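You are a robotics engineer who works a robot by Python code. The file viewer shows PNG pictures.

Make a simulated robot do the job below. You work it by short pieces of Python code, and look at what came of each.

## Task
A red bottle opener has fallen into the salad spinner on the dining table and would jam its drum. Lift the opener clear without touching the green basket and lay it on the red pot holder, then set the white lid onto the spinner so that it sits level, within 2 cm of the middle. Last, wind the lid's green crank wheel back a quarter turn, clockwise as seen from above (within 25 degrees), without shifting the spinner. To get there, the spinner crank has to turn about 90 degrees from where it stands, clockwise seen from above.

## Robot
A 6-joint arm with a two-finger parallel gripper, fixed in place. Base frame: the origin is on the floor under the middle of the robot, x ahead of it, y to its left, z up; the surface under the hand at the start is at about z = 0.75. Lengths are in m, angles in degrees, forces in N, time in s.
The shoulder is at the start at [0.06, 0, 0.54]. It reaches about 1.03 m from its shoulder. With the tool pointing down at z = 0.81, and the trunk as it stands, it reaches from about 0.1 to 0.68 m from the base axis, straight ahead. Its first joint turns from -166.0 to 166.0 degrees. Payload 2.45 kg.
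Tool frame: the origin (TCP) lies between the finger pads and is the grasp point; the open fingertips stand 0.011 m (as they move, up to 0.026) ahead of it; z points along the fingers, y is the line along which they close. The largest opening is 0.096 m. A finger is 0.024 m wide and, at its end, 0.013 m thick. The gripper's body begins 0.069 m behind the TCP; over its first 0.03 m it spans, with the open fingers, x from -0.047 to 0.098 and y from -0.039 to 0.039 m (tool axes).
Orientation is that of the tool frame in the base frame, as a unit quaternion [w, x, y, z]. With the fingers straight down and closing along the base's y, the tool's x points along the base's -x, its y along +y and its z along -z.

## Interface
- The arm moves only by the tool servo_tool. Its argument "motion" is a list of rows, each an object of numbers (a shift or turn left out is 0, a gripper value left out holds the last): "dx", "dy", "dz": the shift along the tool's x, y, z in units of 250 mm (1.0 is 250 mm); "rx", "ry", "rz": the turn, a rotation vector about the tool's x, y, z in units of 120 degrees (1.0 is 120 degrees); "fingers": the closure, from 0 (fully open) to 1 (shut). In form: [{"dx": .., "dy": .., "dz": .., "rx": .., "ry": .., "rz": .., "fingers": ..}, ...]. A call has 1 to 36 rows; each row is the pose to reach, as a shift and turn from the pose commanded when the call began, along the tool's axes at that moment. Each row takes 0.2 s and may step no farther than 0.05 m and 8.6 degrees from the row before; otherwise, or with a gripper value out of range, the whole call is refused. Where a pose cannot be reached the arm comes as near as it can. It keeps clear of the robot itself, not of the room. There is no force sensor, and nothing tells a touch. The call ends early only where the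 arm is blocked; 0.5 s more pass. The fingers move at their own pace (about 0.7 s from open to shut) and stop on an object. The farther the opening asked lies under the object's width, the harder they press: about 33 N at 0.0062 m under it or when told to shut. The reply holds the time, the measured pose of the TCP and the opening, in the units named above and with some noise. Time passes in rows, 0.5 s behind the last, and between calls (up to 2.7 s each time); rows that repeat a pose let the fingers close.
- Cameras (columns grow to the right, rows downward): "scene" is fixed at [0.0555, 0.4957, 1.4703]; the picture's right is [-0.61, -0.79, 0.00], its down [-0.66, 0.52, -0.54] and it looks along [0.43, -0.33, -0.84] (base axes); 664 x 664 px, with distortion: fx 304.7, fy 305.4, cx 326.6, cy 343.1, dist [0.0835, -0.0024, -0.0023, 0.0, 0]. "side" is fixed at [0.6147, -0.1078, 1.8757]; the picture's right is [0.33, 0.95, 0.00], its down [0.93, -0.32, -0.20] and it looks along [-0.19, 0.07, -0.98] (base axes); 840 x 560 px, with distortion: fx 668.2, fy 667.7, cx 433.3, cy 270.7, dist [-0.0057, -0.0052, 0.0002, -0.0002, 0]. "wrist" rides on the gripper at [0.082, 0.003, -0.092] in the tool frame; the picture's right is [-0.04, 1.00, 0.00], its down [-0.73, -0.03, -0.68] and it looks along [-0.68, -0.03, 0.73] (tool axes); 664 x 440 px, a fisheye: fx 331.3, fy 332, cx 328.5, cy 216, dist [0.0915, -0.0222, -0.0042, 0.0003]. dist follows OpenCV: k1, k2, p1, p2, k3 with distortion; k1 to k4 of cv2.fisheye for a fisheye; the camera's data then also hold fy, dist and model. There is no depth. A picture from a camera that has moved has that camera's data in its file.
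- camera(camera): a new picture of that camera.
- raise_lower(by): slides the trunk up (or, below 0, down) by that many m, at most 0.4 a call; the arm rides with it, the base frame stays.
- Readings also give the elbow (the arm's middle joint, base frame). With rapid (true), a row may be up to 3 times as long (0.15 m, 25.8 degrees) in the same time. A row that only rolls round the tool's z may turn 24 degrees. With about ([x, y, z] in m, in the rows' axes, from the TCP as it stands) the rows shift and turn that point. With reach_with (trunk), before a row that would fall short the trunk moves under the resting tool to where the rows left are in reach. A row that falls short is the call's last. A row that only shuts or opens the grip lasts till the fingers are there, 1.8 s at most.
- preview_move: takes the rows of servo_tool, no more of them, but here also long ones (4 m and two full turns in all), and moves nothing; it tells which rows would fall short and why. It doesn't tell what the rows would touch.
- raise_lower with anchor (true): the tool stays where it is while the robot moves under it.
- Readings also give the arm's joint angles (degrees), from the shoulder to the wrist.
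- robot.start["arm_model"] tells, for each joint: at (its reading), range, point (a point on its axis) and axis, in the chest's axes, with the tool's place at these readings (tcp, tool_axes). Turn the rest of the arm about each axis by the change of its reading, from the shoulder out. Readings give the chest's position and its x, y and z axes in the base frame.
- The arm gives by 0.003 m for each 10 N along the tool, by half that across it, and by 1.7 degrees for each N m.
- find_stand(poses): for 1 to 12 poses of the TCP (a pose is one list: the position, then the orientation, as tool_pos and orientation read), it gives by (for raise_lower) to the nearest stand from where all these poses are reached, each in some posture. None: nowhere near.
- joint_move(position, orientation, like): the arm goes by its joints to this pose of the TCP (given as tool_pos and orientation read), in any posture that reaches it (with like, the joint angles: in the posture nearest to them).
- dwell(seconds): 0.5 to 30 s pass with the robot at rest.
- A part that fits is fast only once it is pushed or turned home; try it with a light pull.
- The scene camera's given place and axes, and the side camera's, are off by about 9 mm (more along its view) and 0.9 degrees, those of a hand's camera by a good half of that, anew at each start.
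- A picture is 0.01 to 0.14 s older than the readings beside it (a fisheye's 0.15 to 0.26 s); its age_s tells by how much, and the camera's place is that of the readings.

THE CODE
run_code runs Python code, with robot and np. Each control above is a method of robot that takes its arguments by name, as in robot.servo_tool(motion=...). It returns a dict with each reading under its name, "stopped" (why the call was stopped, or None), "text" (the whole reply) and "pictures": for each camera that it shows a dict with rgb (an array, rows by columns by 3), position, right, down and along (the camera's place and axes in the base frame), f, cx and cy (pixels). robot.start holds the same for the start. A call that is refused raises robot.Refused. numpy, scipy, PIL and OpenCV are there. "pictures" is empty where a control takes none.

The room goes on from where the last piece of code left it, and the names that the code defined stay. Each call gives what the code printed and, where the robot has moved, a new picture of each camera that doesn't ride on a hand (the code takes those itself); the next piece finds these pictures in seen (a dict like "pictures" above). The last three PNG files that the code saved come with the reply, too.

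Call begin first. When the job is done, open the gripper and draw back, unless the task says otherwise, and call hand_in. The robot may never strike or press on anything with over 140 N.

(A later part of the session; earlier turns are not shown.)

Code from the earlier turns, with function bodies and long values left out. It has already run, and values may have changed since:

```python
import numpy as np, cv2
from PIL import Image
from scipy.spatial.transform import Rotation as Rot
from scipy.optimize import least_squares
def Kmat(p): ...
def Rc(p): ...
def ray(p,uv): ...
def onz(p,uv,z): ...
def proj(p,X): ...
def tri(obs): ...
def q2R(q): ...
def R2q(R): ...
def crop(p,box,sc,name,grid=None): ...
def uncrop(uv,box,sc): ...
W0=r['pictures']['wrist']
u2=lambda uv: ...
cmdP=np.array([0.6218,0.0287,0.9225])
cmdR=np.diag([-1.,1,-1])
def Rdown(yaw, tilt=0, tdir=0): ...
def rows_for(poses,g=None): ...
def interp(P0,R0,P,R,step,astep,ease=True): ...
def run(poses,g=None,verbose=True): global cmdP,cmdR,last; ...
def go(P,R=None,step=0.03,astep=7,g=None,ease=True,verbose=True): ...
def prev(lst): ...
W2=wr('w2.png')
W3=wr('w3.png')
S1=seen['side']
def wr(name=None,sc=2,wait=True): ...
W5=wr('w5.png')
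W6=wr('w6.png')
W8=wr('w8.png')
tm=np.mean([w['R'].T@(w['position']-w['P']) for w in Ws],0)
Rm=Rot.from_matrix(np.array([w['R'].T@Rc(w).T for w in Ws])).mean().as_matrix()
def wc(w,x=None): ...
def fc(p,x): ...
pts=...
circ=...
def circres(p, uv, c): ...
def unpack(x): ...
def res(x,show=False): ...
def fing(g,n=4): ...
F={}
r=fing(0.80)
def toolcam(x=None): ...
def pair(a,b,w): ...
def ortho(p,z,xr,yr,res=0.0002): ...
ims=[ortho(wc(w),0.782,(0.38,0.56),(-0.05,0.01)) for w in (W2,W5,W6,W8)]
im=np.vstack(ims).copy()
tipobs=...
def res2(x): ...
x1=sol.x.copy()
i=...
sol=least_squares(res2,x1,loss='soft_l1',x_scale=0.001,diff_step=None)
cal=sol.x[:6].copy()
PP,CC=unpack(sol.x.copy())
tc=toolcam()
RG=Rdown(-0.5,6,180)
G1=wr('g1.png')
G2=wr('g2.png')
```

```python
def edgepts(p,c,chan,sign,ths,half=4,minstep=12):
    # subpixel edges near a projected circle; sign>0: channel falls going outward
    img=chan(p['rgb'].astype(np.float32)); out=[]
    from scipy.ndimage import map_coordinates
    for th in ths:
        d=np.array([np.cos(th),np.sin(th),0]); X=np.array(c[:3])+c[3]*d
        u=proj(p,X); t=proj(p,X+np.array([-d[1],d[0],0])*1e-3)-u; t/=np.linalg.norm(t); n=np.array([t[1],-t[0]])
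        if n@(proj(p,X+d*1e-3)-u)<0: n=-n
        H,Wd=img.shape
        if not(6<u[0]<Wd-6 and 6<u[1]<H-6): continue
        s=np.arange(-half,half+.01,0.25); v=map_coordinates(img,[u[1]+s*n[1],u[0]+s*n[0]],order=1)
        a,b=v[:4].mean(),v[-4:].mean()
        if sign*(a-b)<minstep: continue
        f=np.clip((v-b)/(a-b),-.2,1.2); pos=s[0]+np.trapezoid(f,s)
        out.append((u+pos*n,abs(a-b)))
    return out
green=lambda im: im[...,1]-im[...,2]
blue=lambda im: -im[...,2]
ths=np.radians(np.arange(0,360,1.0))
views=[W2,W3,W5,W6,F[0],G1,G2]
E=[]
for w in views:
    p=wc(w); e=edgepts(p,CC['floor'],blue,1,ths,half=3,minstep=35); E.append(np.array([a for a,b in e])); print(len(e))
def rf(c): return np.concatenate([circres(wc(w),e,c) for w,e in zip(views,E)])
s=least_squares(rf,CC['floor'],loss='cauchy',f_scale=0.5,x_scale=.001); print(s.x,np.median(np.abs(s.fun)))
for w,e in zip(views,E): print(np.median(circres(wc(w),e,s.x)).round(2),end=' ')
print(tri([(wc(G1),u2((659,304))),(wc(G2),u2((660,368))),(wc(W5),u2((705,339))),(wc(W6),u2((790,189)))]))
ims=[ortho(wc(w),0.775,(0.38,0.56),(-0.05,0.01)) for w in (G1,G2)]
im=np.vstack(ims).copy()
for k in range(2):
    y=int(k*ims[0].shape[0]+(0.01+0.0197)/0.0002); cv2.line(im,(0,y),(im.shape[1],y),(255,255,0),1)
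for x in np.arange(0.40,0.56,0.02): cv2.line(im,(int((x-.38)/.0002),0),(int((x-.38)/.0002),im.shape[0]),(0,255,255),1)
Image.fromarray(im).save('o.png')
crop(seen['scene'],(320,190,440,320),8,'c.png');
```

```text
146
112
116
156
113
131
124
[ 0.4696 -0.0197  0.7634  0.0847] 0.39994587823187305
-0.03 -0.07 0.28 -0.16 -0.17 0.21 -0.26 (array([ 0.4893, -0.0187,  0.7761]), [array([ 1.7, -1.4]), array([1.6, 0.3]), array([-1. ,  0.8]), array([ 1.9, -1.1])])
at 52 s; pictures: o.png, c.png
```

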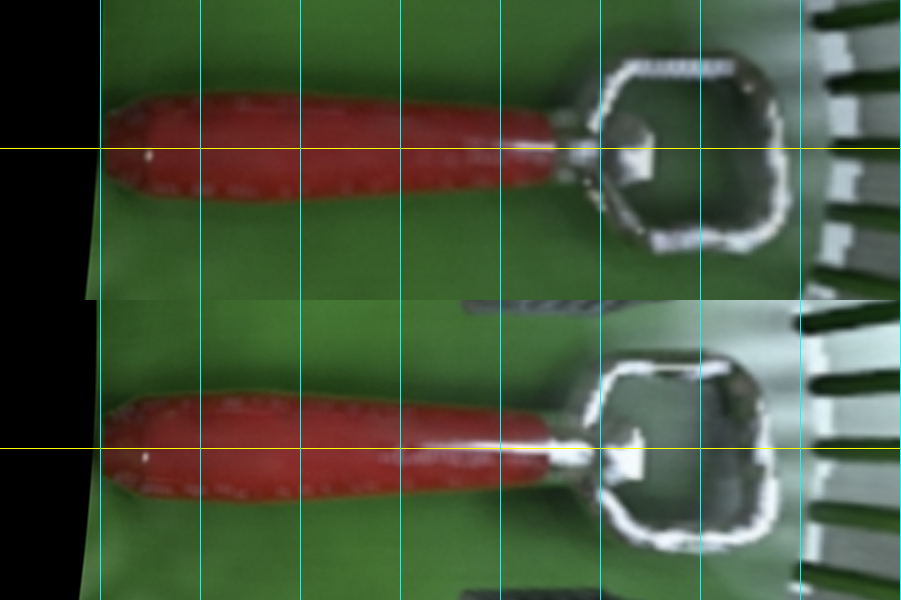

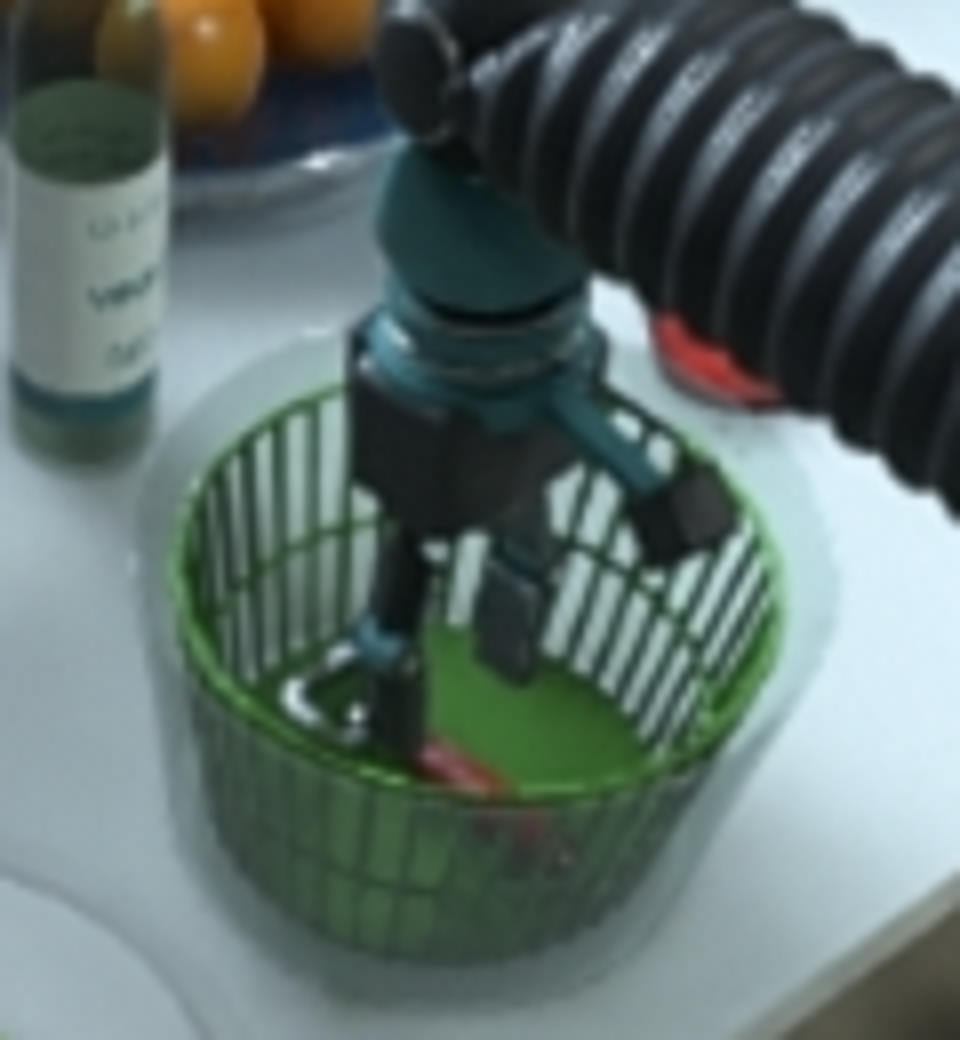

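```python
go((0.471,-0.0197,0.803),step=0.006)
go((0.471,-0.0197,0.7958),step=0.002)
G3=wr('g3.png'); print(G3['mP'])
cs=robot.camera(camera='scene')['pictures']['scene']; crop(cs,(320,200,440,320),8,'c.png');
print(tri([(wc(G1),u2((659,304))),(wc(G2),u2((660,368)))]))
```

```text
t 53.2 pos [0.472, -0.0198, 0.8041] err [ 0.001  -0.0001  0.0011] [0.04 0.19 0.27] w 0.0438 q [2.6, 1.2, 0.0, 95.6, -0.3, 89.3, -2.3] trunk [-0.15, 0.0]
t 54.7 pos [0.4706, -0.02, 0.7956] err [-0.0004 -0.0003 -0.0002] [0.04 0.19 0.27] w 0.0438 q [2.6, 1.2, 0.0, 96.8, -0.3, 88.0, -2.2] trunk [-0.15, 0.0]
[ 0.4705 -0.02    0.7956]
(array([ 0.4947, -0.0199,  0.7665]), [array([ 0.1, -0. ]), array([-0.2,  0. ])])
at 55 s; pictures: scene, side, g3.png, c.png
```

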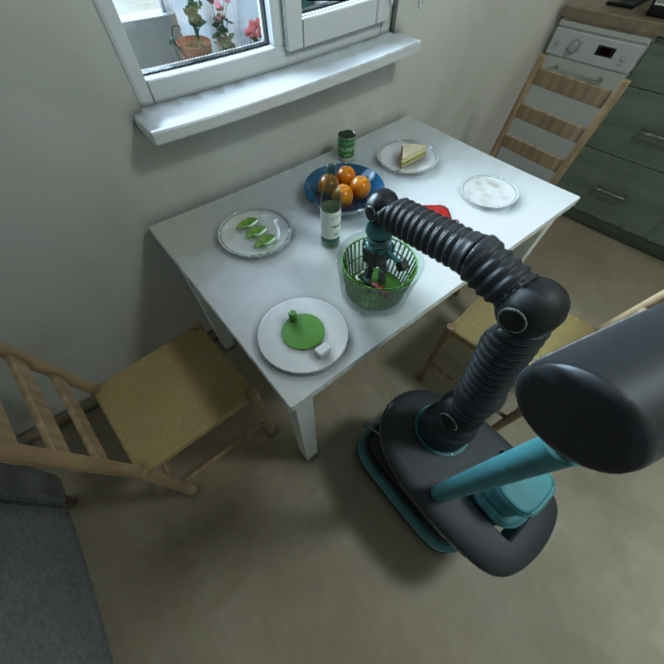

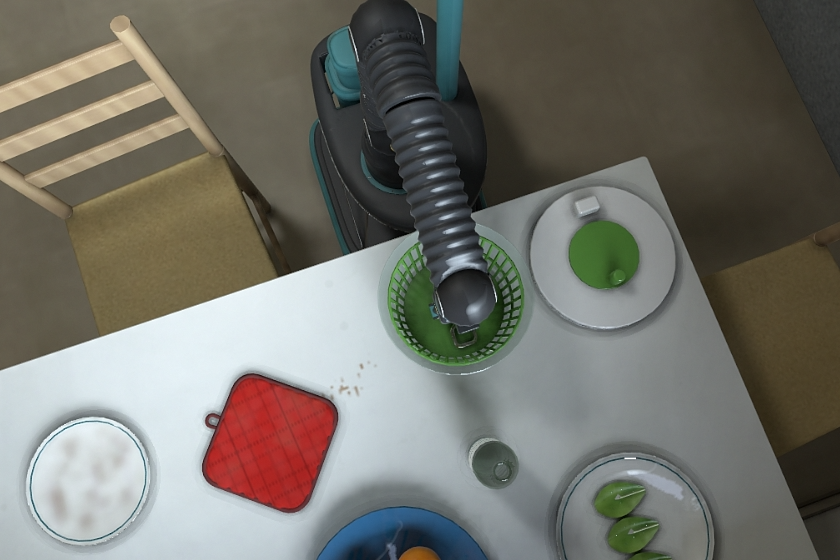

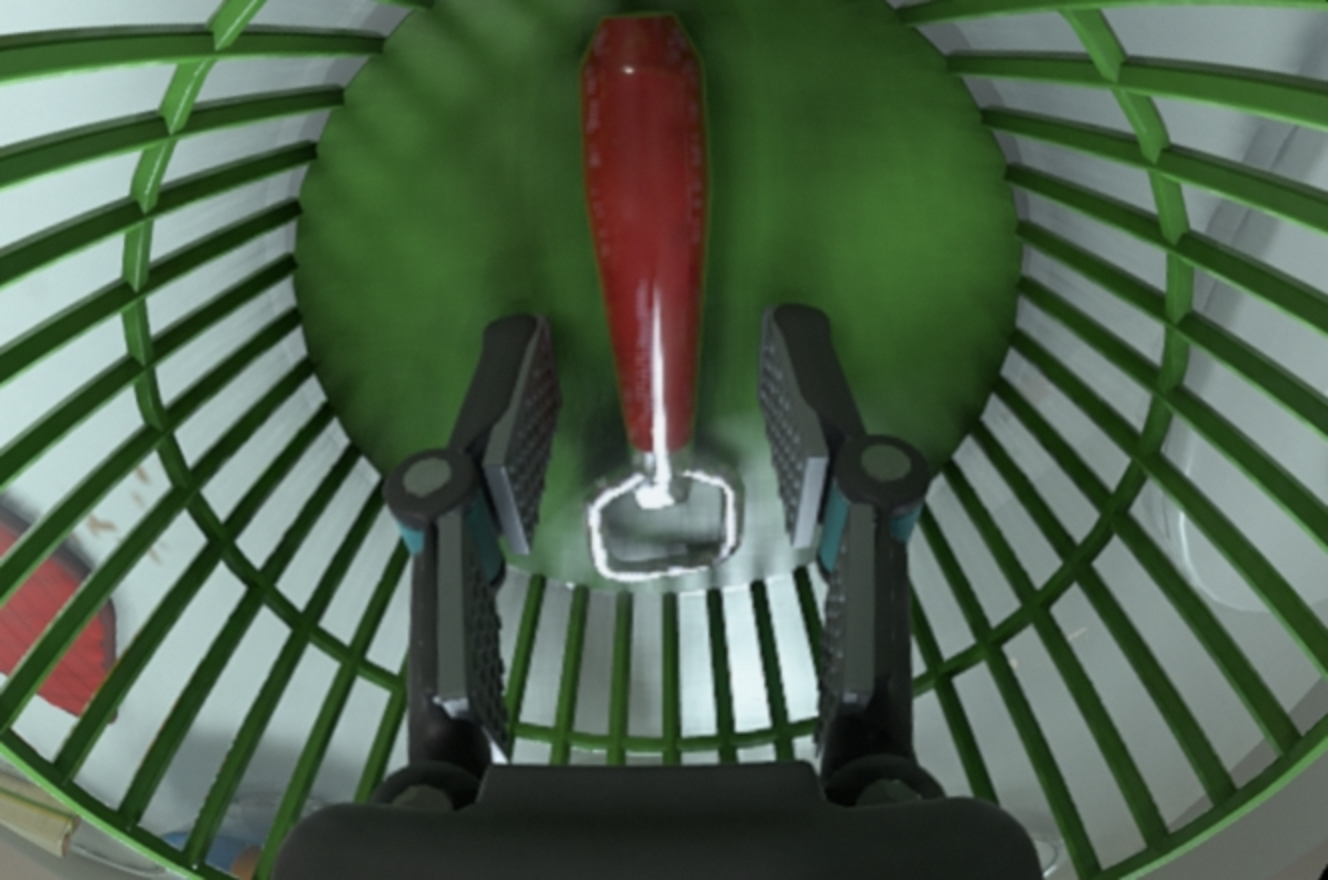

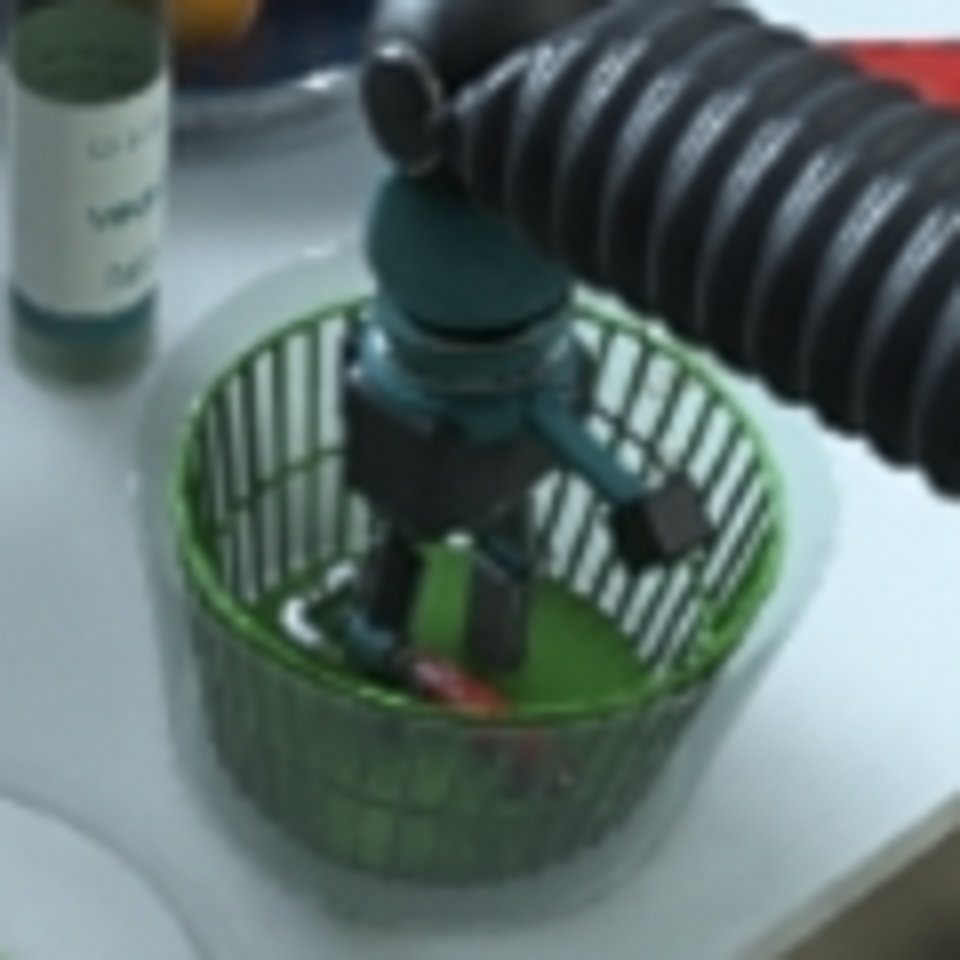

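```python
p=wc(G3); e=np.array([a for a,b in edgepts(p,s.x,blue,1,ths,half=3,minstep=35)])
s3=least_squares(lambda c: circres(p,e,[c[0],c[1],c[2],0.0847]),s.x[:3],loss='cauchy',f_scale=.5,x_scale=.001); print('floor from G3',s3.x)
from scipy.ndimage import map_coordinates
def sil(p,x,yc=-0.0197,zc=0.775):
    # red silhouette half way points across the handle at station x
    img=p['rgb'].astype(np.float32); ch=(img[...,0]-img[...,1])/(img[...,0]+img[...,1]+10)
    ys=np.arange(-0.02,0.02,0.0001); U=proj(p,np.c_[np.full(len(ys),x),yc+ys,np.full(len(ys),zc)])
    v=map_coordinates(ch,[U[:,1],U[:,0]],order=1); th=(np.percentile(v,85)+np.percentile(v,15))/2
    idx=np.where(v>th)[0]; return U[idx[0]],U[idx[-1]]
for x in (0.43,0.45,0.46,0.47,0.48):
    L=[]
    for w in (W2,W3,W5,W6,G1,G2,G3):
        p=wc(w)
        for u in sil(p,x): L.append((p['position'],ray(p,u)[0]))
    def f(v):
        o=[]
        for o0,d in L:
            n=np.cross(d,[1,0,-0.06]); n/=np.linalg.norm(n); o.append(abs((np.array([x,v[0],v[1]])-o0)@n)-v[2])
        return np.array(o)*1000
    q=least_squares(f,[-0.0197,0.775,0.01],x_scale=.001); print(x,q.x,'bottom',round(q.x[1]-q.x[2],4),q.fun.round(1))
```

```text
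floor from G3 [ 0.4693 -0.0199  0.7635]
0.43 [-0.0196  0.7759  0.0106] bottom 0.7653 [ 0.1  0.3  0.9 -0.8 -0.1 -0.8 -0.9  0.7 -0.1  0.3 -0.   0.3  0.1  0. ]
0.45 [-0.0197  0.7745  0.0097] bottom 0.7648 [-0.   0.2  1.  -0.6  0.2 -0.6 -0.9  0.7 -0.   0.4 -0.1  0.1 -0.1 -0.1]
0.46 [-0.0197  0.7737  0.0091] bottom 0.7646 [-0.2  0.3  1.1 -0.5  0.3 -0.6 -1.2  0.6 -0.1  0.3 -0.   0.1  0.1 -0.2]
0.47 [-0.0197  0.7729  0.0085] bottom 0.7644 [-0.1  0.2  0.9 -0.5  0.1 -0.8 -1.1  0.7 -0.   0.4  0.   0.2  0.1 -0.2]
0.48 [-0.0198  0.7724  0.0079] bottom 0.7645 [-0.2  0.4  1.1 -0.4  0.3 -0.6 -1.1  0.6 -0.1  0.3 -0.  -0.1  0.2 -0.3]
at 55 s; pictures: none, as the robot has not moved
```

```python
go((0.471,-0.0197,0.7943),step=0.001)
fing(0.70,2); fing(0.77,2); fing(0.83,2); r=fing(0.90,3)
G4=wr('g4.png')
```

```text
t 55.8 pos [0.4713, -0.0199, 0.7951] err [ 0.0003 -0.0002  0.0008] [0.04 0.19 0.27] w 0.0438 q [2.6, 1.3, 0.0, 96.9, -0.3, 87.9, -2.2] trunk [-0.15, 0.0]
t 56.8 pos [0.4713, -0.0198, 0.795] err [ 0.0003 -0.0001  0.0007] [0.04 0.19 0.27] w 0.0285 q [2.6, 1.3, 0.0, 96.9, -0.3, 87.9, -2.2] trunk [-0.15, 0.0]
t 57.8 pos [0.4714, -0.0198, 0.7949] err [ 0.0004 -0.0001  0.0006] [0.04 0.19 0.27] w 0.0217 q [2.5, 1.3, 0.0, 96.9, -0.3, 87.9, -2.2] trunk [-0.15, 0.0]
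t 58.8 pos [0.4714, -0.0197, 0.7948] err [0.0004 0.     0.0005] [0.04 0.19 0.27] w 0.0191 q [2.5, 1.3, 0.0, 96.9, -0.3, 87.8, -2.2] trunk [-0.15, 0.0]
t 60.0 pos [0.4715, -0.0196, 0.7948] err [0.0005 0.0001 0.0005] [0.04 0.19 0.27] w 0.0191 q [2.5, 1.3, 0.0, 96.9, -0.3, 87.9, -2.2] trunk [-0.15, 0.0]
at 61 s; pictures: scene, side, g4.png
```

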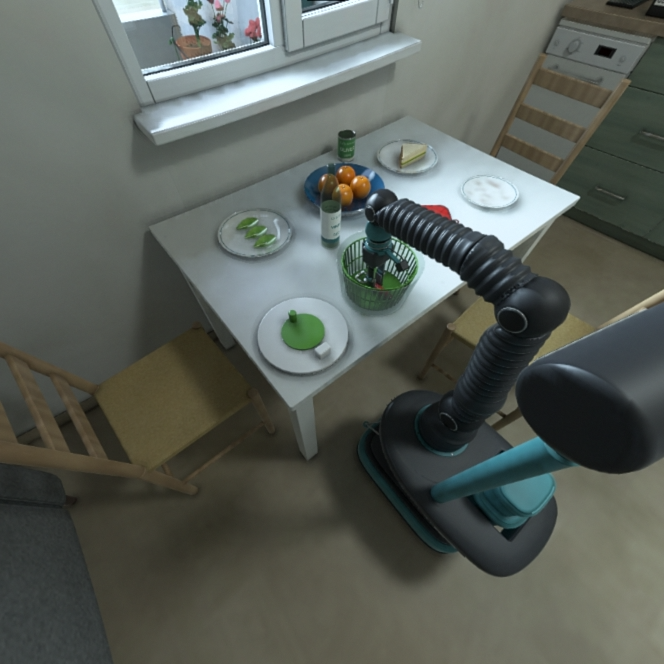

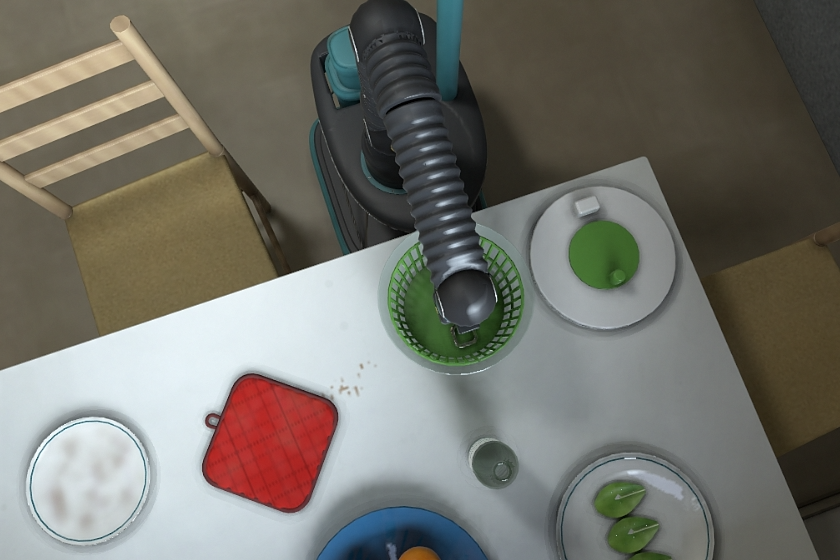

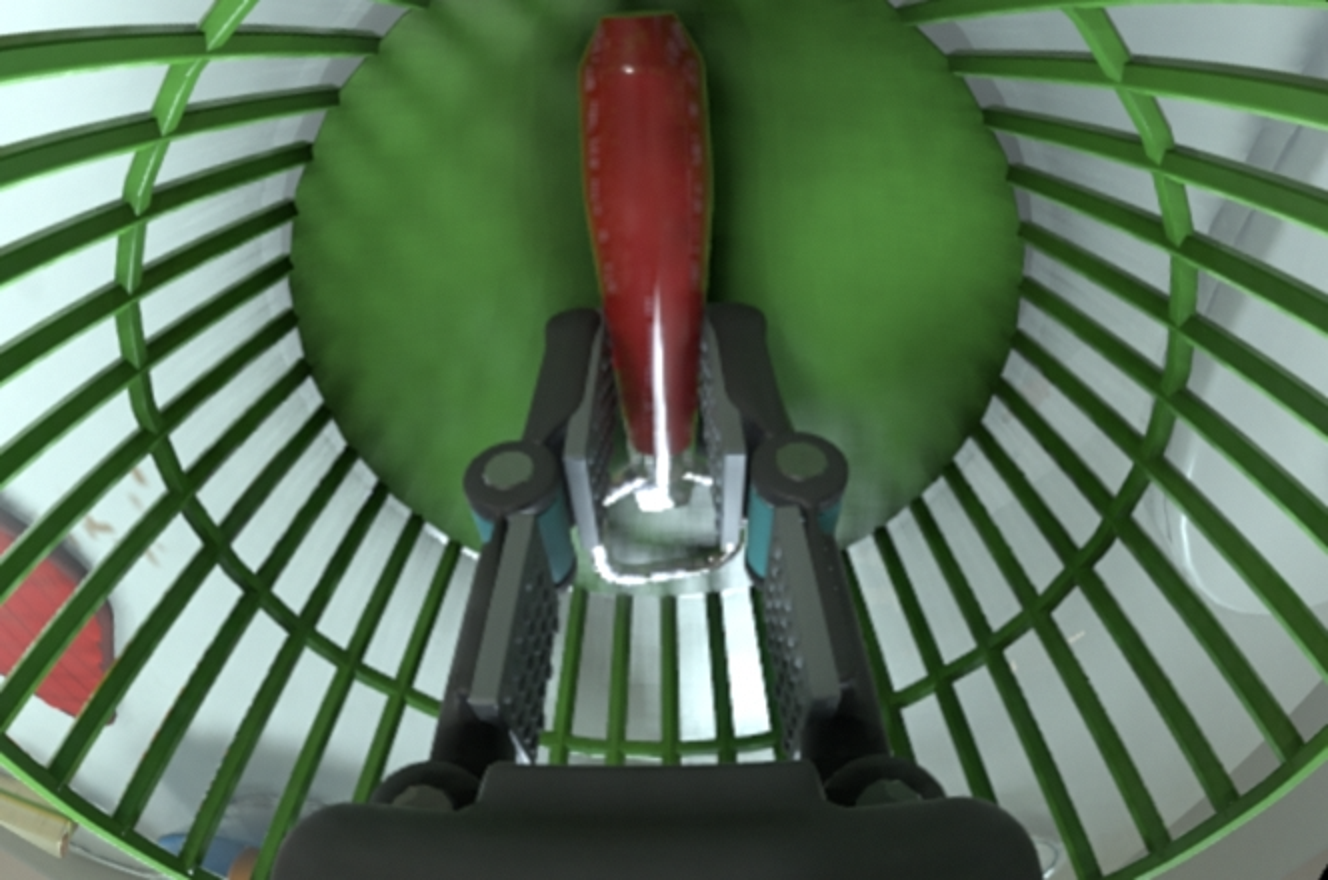

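```python
go((0.471,-0.0197,0.815),step=0.005)
G5=wr('g5.png')
```

```text
t 62.2 pos [0.4711, -0.0188, 0.8159] err [0.0001 0.0009 0.0009] [0.04 0.19 0.27] w 0.0191 q [2.6, 1.2, 0.0, 94.0, -0.3, 90.8, -2.2] trunk [-0.15, 0.0]
at 63 s; pictures: scene, side, g5.png
```

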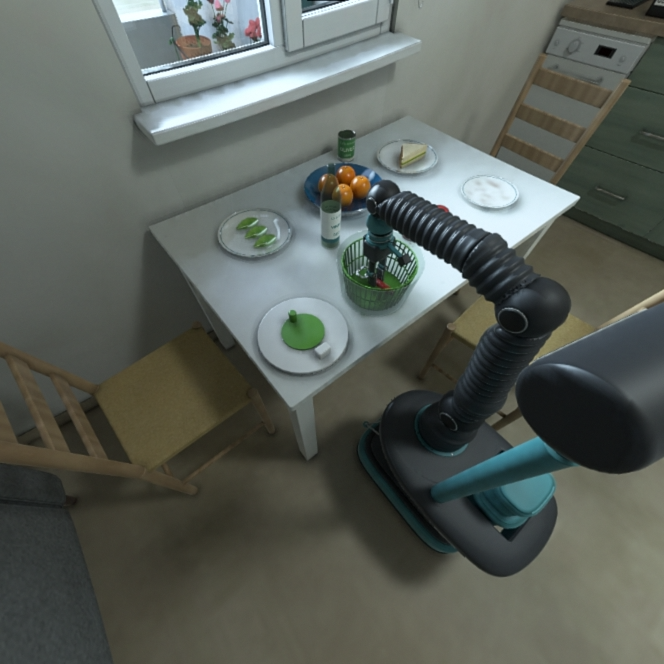

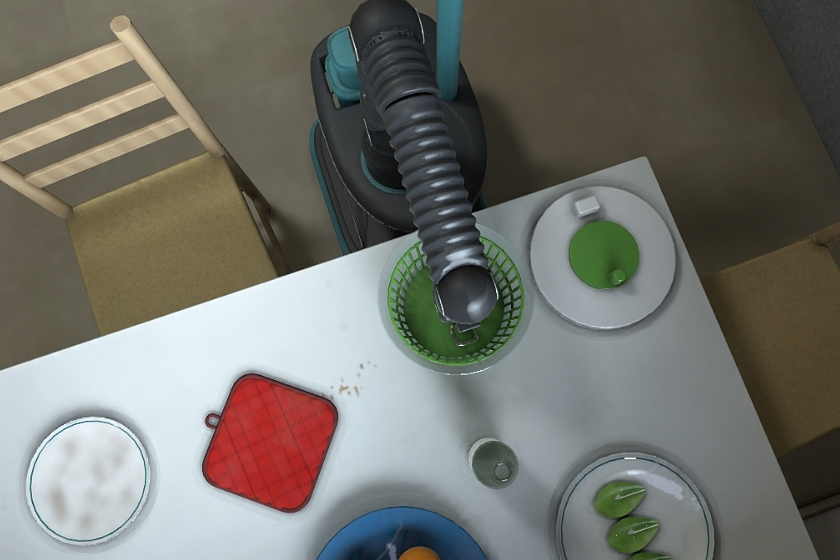

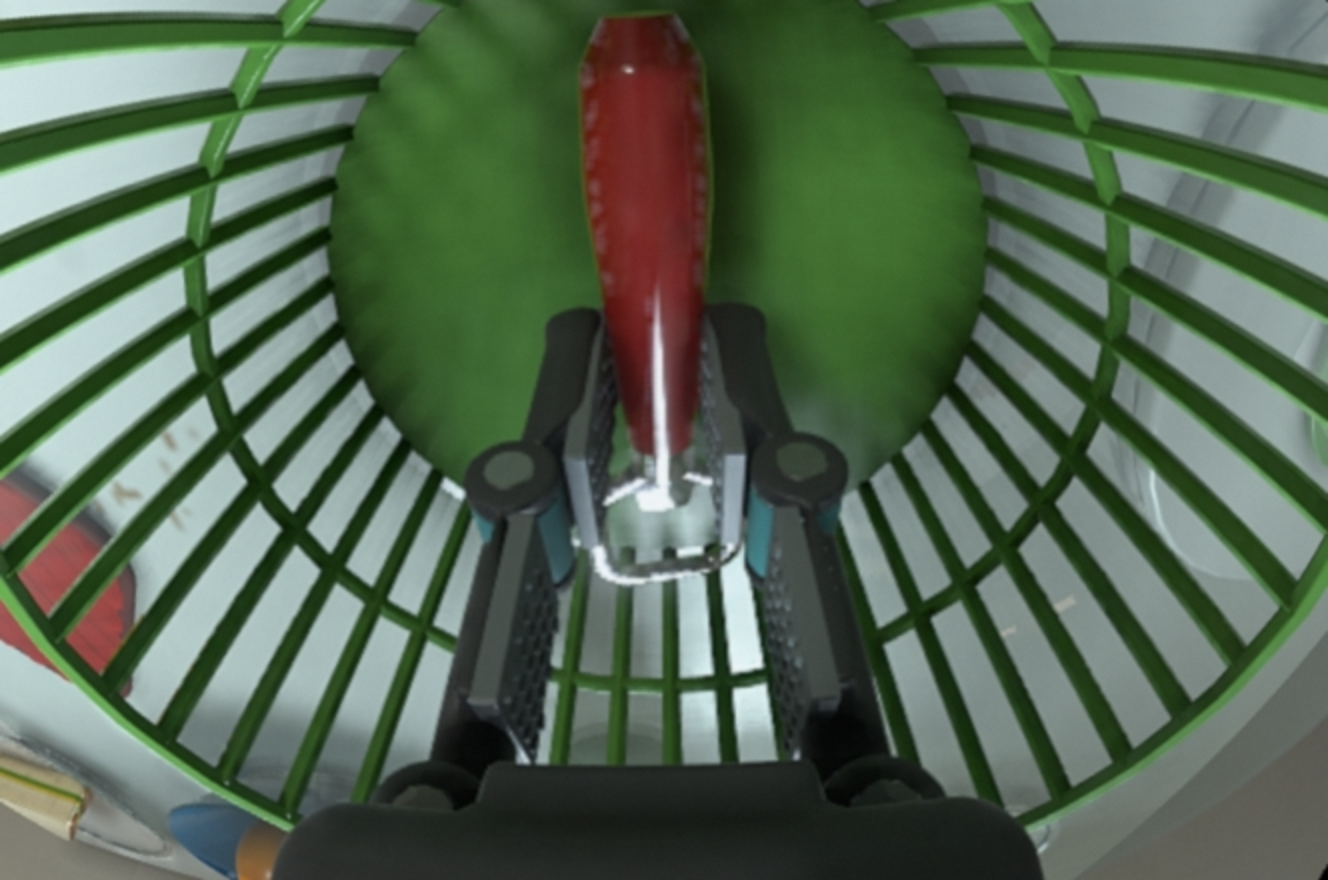

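```python
go((0.471,-0.0197,0.945),step=0.012)
G6=wr('g6.png')
ims=[ortho(wc(w),0.758,(0.43,0.72),(-0.52,-0.23),0.0006) for w in (W2,W3,W5)]+[ortho(S1,0.758,(0.43,0.72),(-0.52,-0.23),0.0006)]
Image.fromarray(np.vstack([np.hstack(ims[:2]),np.hstack(ims[2:])])).save('o.png')
for yaw in (0,-30,30,60):
    R=Rot.from_euler('z',yaw,degrees=True).as_matrix()@RG
    print(yaw); prev([((0.47,-0.12,0.945),RG),((0.46,-0.25,0.93),RG),((0.50,-0.32,0.87),R),((0.575,-0.37,0.82),R),((0.575,-0.37,0.79),R)])
```

```text
t 66.4 pos [0.4719, -0.0201, 0.9454] err [ 0.0009 -0.0004  0.0004] [0.04 0.19 0.27] w 0.0191 q [2.5, 4.9, 0.0, 69.9, -0.3, 111.3, -2.3] trunk [-0.15, 0.0]
0
every row is in reach
-30
every row is in reach
30
every row is in reach
60
every row is in reach
at 67 s; pictures: scene, side, g6.png, o.png
```

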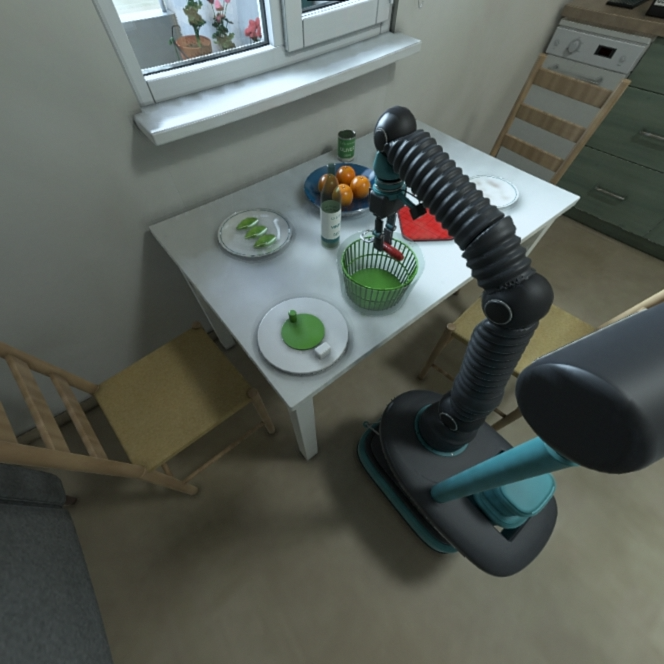

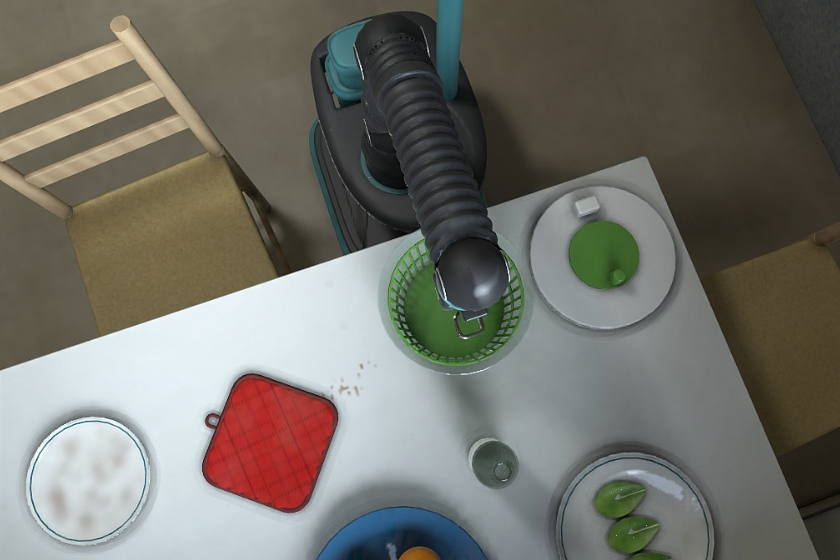

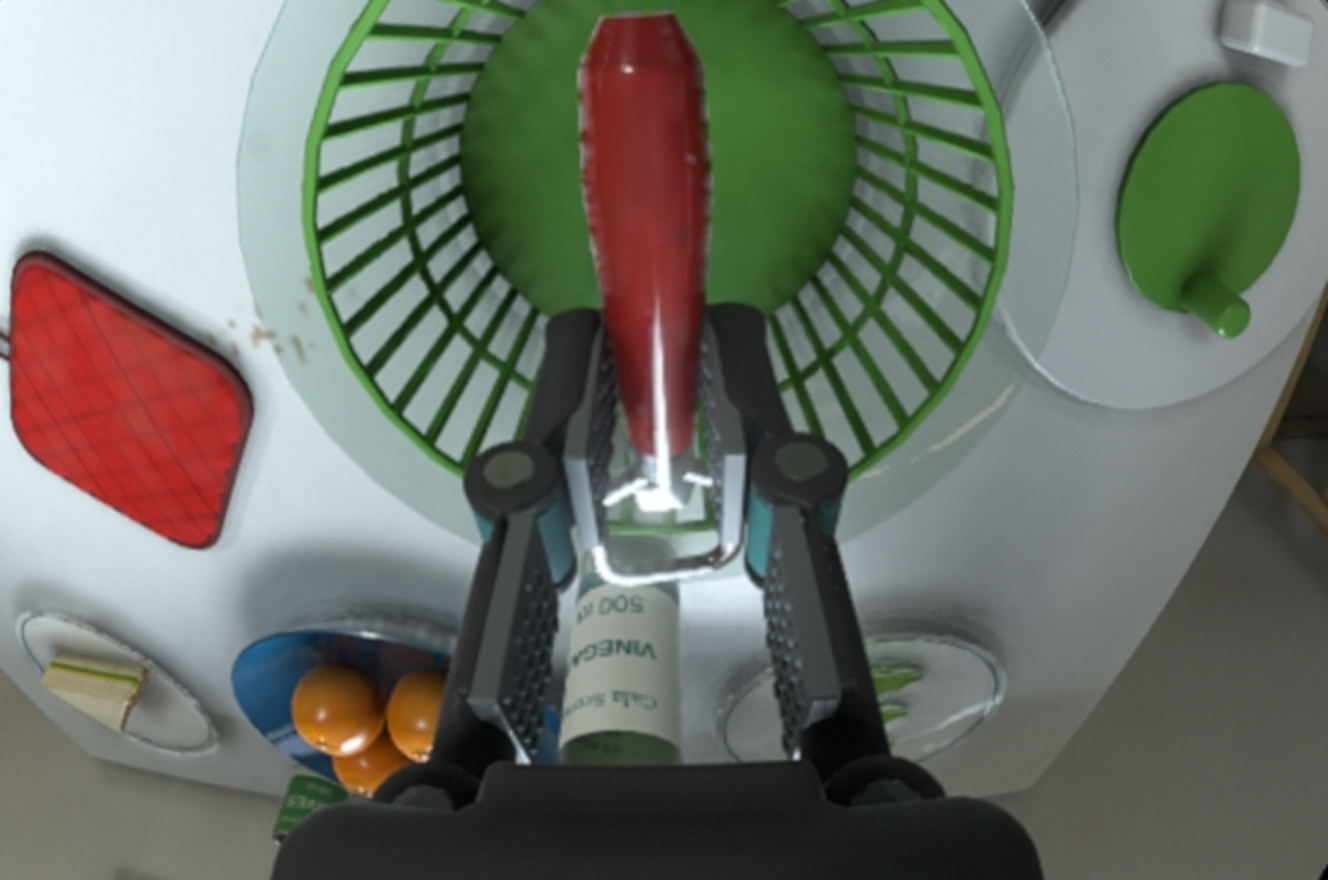

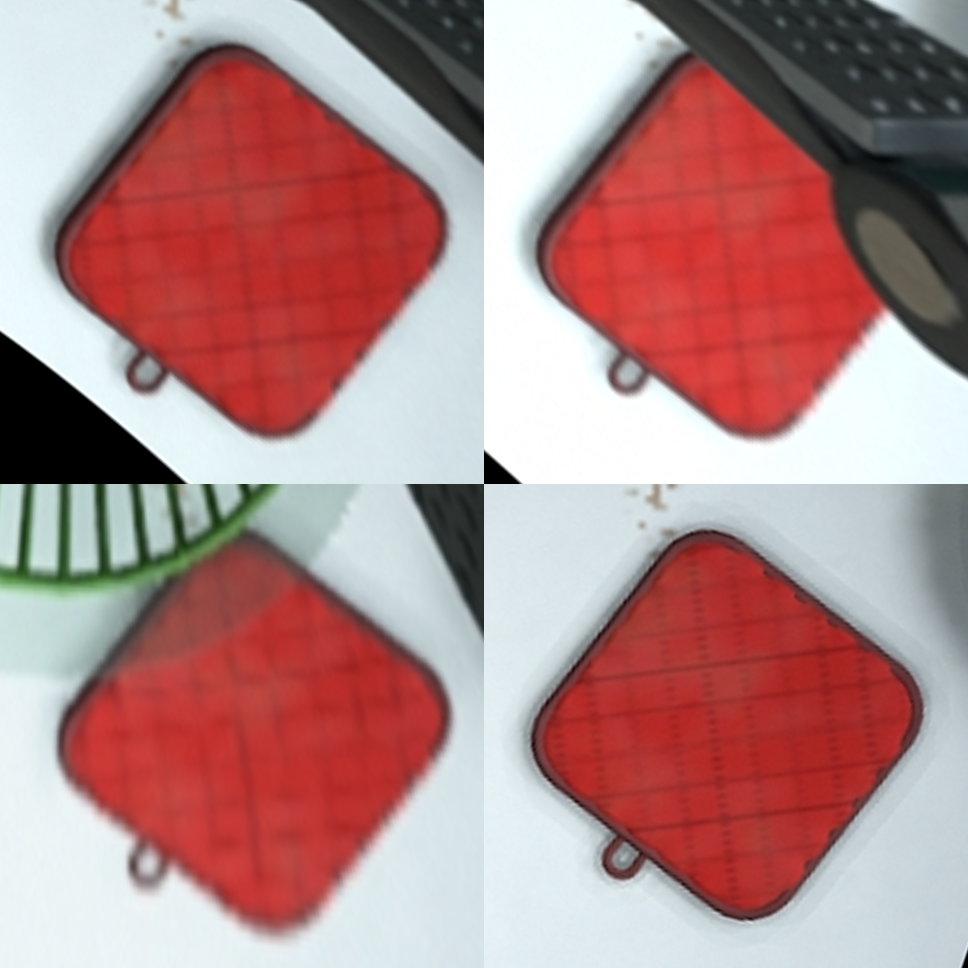

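```python
go((0.465,-0.25,0.935),step=0.025)
go((0.49,-0.35,0.87),step=0.025); H1=wr('h1.png')
go((0.579,-0.374,0.83),step=0.02); H2=wr('h2.png')
```

```text
t 70.0 pos [0.4656, -0.2524, 0.9339] err [ 0.0006 -0.0024 -0.0011] [0.04 0.19 0.27] w 0.0191 q [30.4, 13.9, 0.0, 59.9, -3.3, 111.4, -31.1] trunk [-0.15, 0.0]
t 72.1 pos [0.4897, -0.3483, 0.8698] err [-0.0003  0.0017 -0.0002] [0.04 0.19 0.27] w 0.0191 q [37.6, 23.3, 0.0, 56.4, -3.9, 105.1, -38.2] trunk [-0.15, 0.0]
t 74.6 pos [0.5798, -0.3734, 0.8294] err [ 0.0008  0.0006 -0.0006] [0.04 0.19 0.27] w 0.0191 q [34.6, 40.8, 0.0, 32.6, -3.7, 111.4, -35.5] trunk [-0.15, 0.0]
at 75 s; pictures: scene, side, h1.png, h2.png
```

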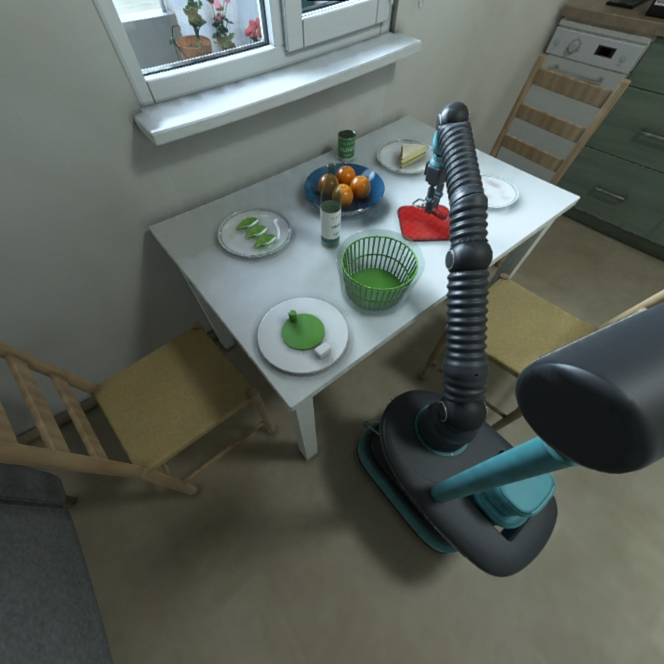

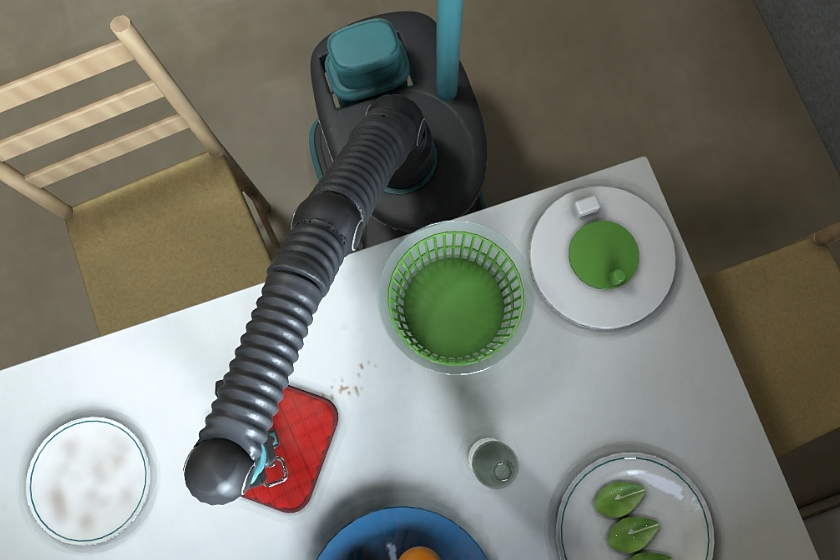

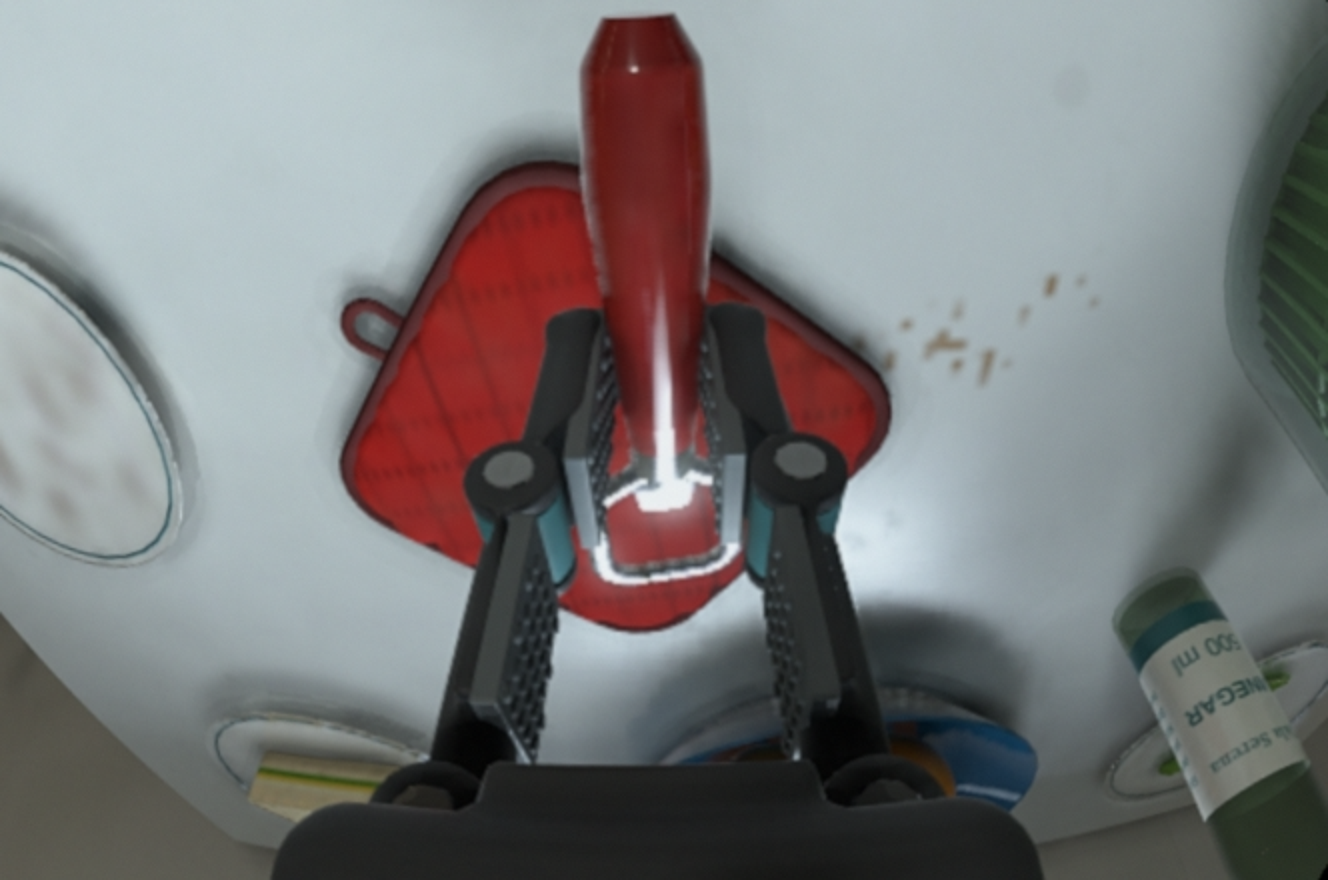

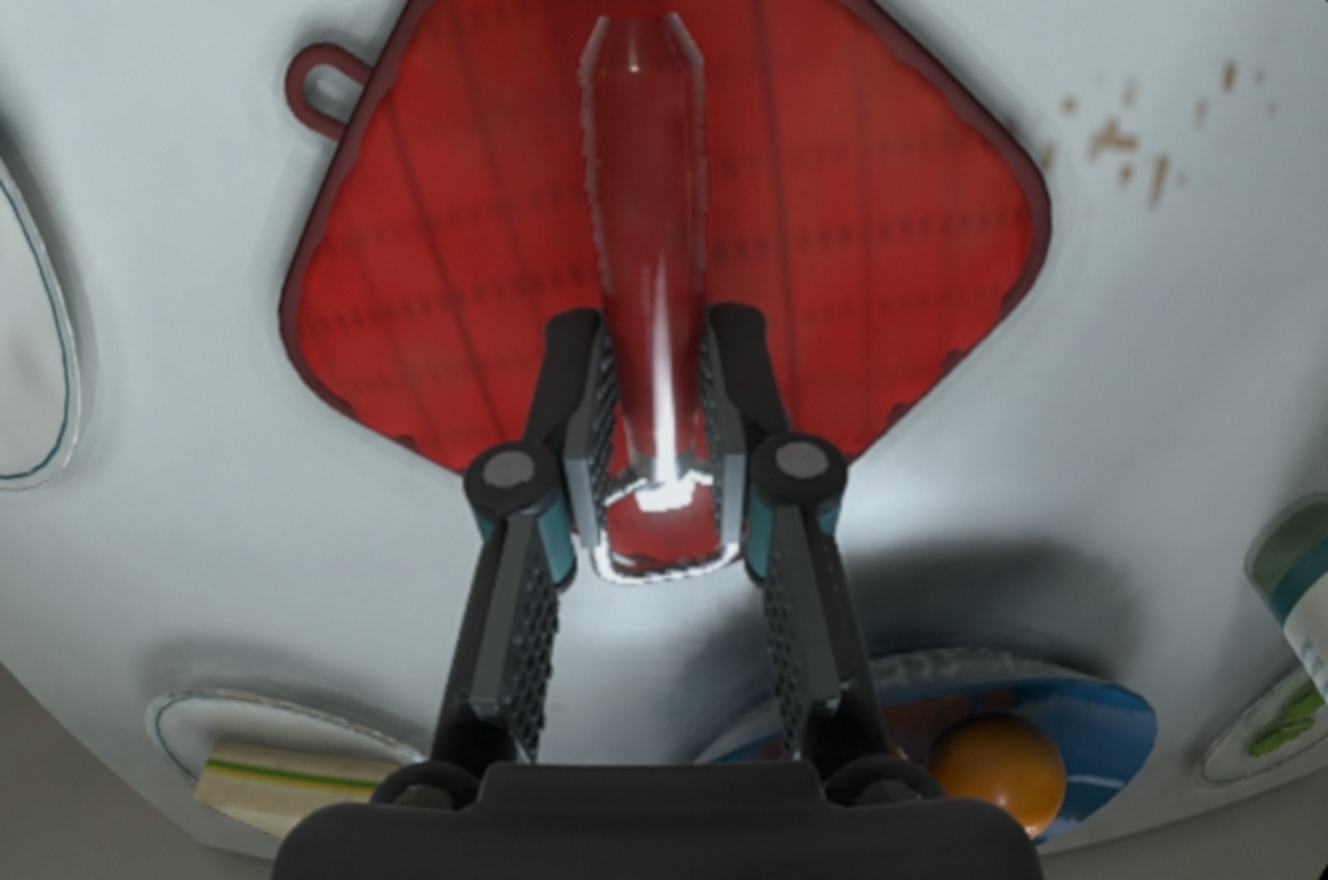

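```python
print('crumb',tri([(wc(H1),u2((1051,286))),(wc(H2),u2((1230,76))),(wc(W2),u2((339,248))),(wc(W6),u2((1098,237)))]))
print('crumb',tri([(wc(H1),u2((906,325))),(wc(H2),u2((1069,104)))]))
print('loop',tri([(wc(H1),u2((374,328))),(wc(H2),u2((330,91))),(wc(W6),u2((1295,368)))]))
def hp(im):
    g=im[...,0].astype(np.float32); return cv2.GaussianBlur(g,(0,0),2)-cv2.GaussianBlur(g,(0,0),10)
for reg in [((0.53,0.60),(-0.44,-0.41)),((0.55,0.60),(-0.32,-0.285))]:
  for A,B in [(H1,H2),(W2,H2)]:
    o=[]
    zs=np.arange(0.750,0.775,0.001)
    for z in zs:
        a=hp(ortho(wc(A),z,*reg,0.0004));b=hp(ortho(wc(B),z,*reg,0.0004)); o.append(np.corrcoef(a.ravel(),b.ravel())[0,1])
    print(reg,zs[np.argmax(o)],np.round(o,2))
```

```text
crumb (array([ 0.5157, -0.2015,  0.7515]), [array([-1.3,  3.1]), array([-2.8,  4.1]), array([-1.7,  3.1]), array([-6.8,  3.5])])
crumb (array([ 0.5289, -0.2589,  0.7534]), [array([0.4, 0.3]), array([-0.5, -0.4])])
loop (array([ 0.5186, -0.4565,  0.7564]), [array([ 1.1, -0.1]), array([-1.6, -1.1]), array([ 0.3, -0.2])])
((0.53, 0.6), (-0.44, -0.41)) 0.774 [0.2  0.2  0.2  0.19 0.19 0.19 0.19 0.18 0.18 0.17 0.16 0.16 0.16 0.16 0.17 0.18 0.18 0.19 0.19 0.2  0.2  0.21 0.21 0.21 0.21 0.21]
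((0.53, 0.6), (-0.44, -0.41)) 0.761 [ 0.27  0.27  0.22  0.14  0.04 -0.05 -0.07  0.03  0.23  0.49  0.73  0.86  0.84  0.67  0.41  0.16 -0.02 -0.1  -0.09 -0.04  0.02  0.07  0.1   0.09
  0.07  0.03]
((0.55, 0.6), (-0.32, -0.285)) 0.758 [-0.05 -0.04 -0.03 -0.01  0.01  0.02  0.04  0.05  0.05  0.05  0.05  0.04  0.02  0.   -0.01 -0.03 -0.04 -0.05 -0.05 -0.05 -0.06 -0.07 -0.08 -0.07
 -0.06 -0.05]
((0.55, 0.6), (-0.32, -0.285)) 0.761 [0.28 0.35 0.44 0.44 0.36 0.28 0.26 0.27 0.31 0.46 0.71 0.88 0.8  0.54 0.33 0.24 0.22 0.25 0.32 0.38 0.37 0.32 0.27 0.21 0.15 0.15]
at 75 s; pictures: none, as the robot has not moved
```

```python
go((0.579,-0.374,0.799),step=0.008)
go((0.579,-0.374,0.7922),step=0.002)
H3=wr('h3.png')
fing(0.80,2); fing(0.72,2); fing(0.55,3)
go((0.575,-0.371,0.835),step=0.012)
H4=wr('h4.png')
```

```text
t 76.6 pos [0.5794, -0.374, 0.7986] err [ 0.0004  0.     -0.0004] [0.04 0.07 0.27] w 0.0191 q [34.6, 37.6, 0.0, 43.5, -3.6, 103.9, -35.0] trunk [-0.15, 0.0]
t 77.9 pos [0.579, -0.3742, 0.7934] err [ 0.     -0.0002  0.0012] [0.04 0.19 0.27] w 0.0191 q [34.6, 37.1, 0.0, 45.4, -3.6, 102.5, -34.9] trunk [-0.15, 0.0]
t 79.4 pos [0.5791, -0.3744, 0.7929] err [ 0.0001 -0.0004  0.0007] [0.04 0.19 0.27] w 0.0197 q [34.6, 37.1, 0.0, 45.4, -3.6, 102.5, -34.9] trunk [-0.15, 0.0]
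t 80.4 pos [0.5786, -0.3735, 0.7922] err [-0.0004  0.0005  0.    ] [0.04 0.19 0.27] w 0.0269 q [34.6, 37.1, 0.0, 45.4, -3.6, 102.5, -34.9] trunk [-0.15, 0.0]
t 81.6 pos [0.5784, -0.3741, 0.7932] err [-0.0006 -0.0001  0.001 ] [0.04 0.19 0.27] w 0.0431 q [34.6, 37.0, 0.0, 45.5, -3.6, 102.5, -34.9] trunk [-0.15, 0.0]
t 83.2 pos [0.5743, -0.3704, 0.8358] err [-0.0007  0.0006  0.0008] [0.04 0.19 0.27] w 0.0431 q [34.5, 39.6, 0.0, 34.2, -3.7, 111.1, -35.4] trunk [-0.15, 0.0]
at 84 s; pictures: scene, side, h3.png, h4.png
```

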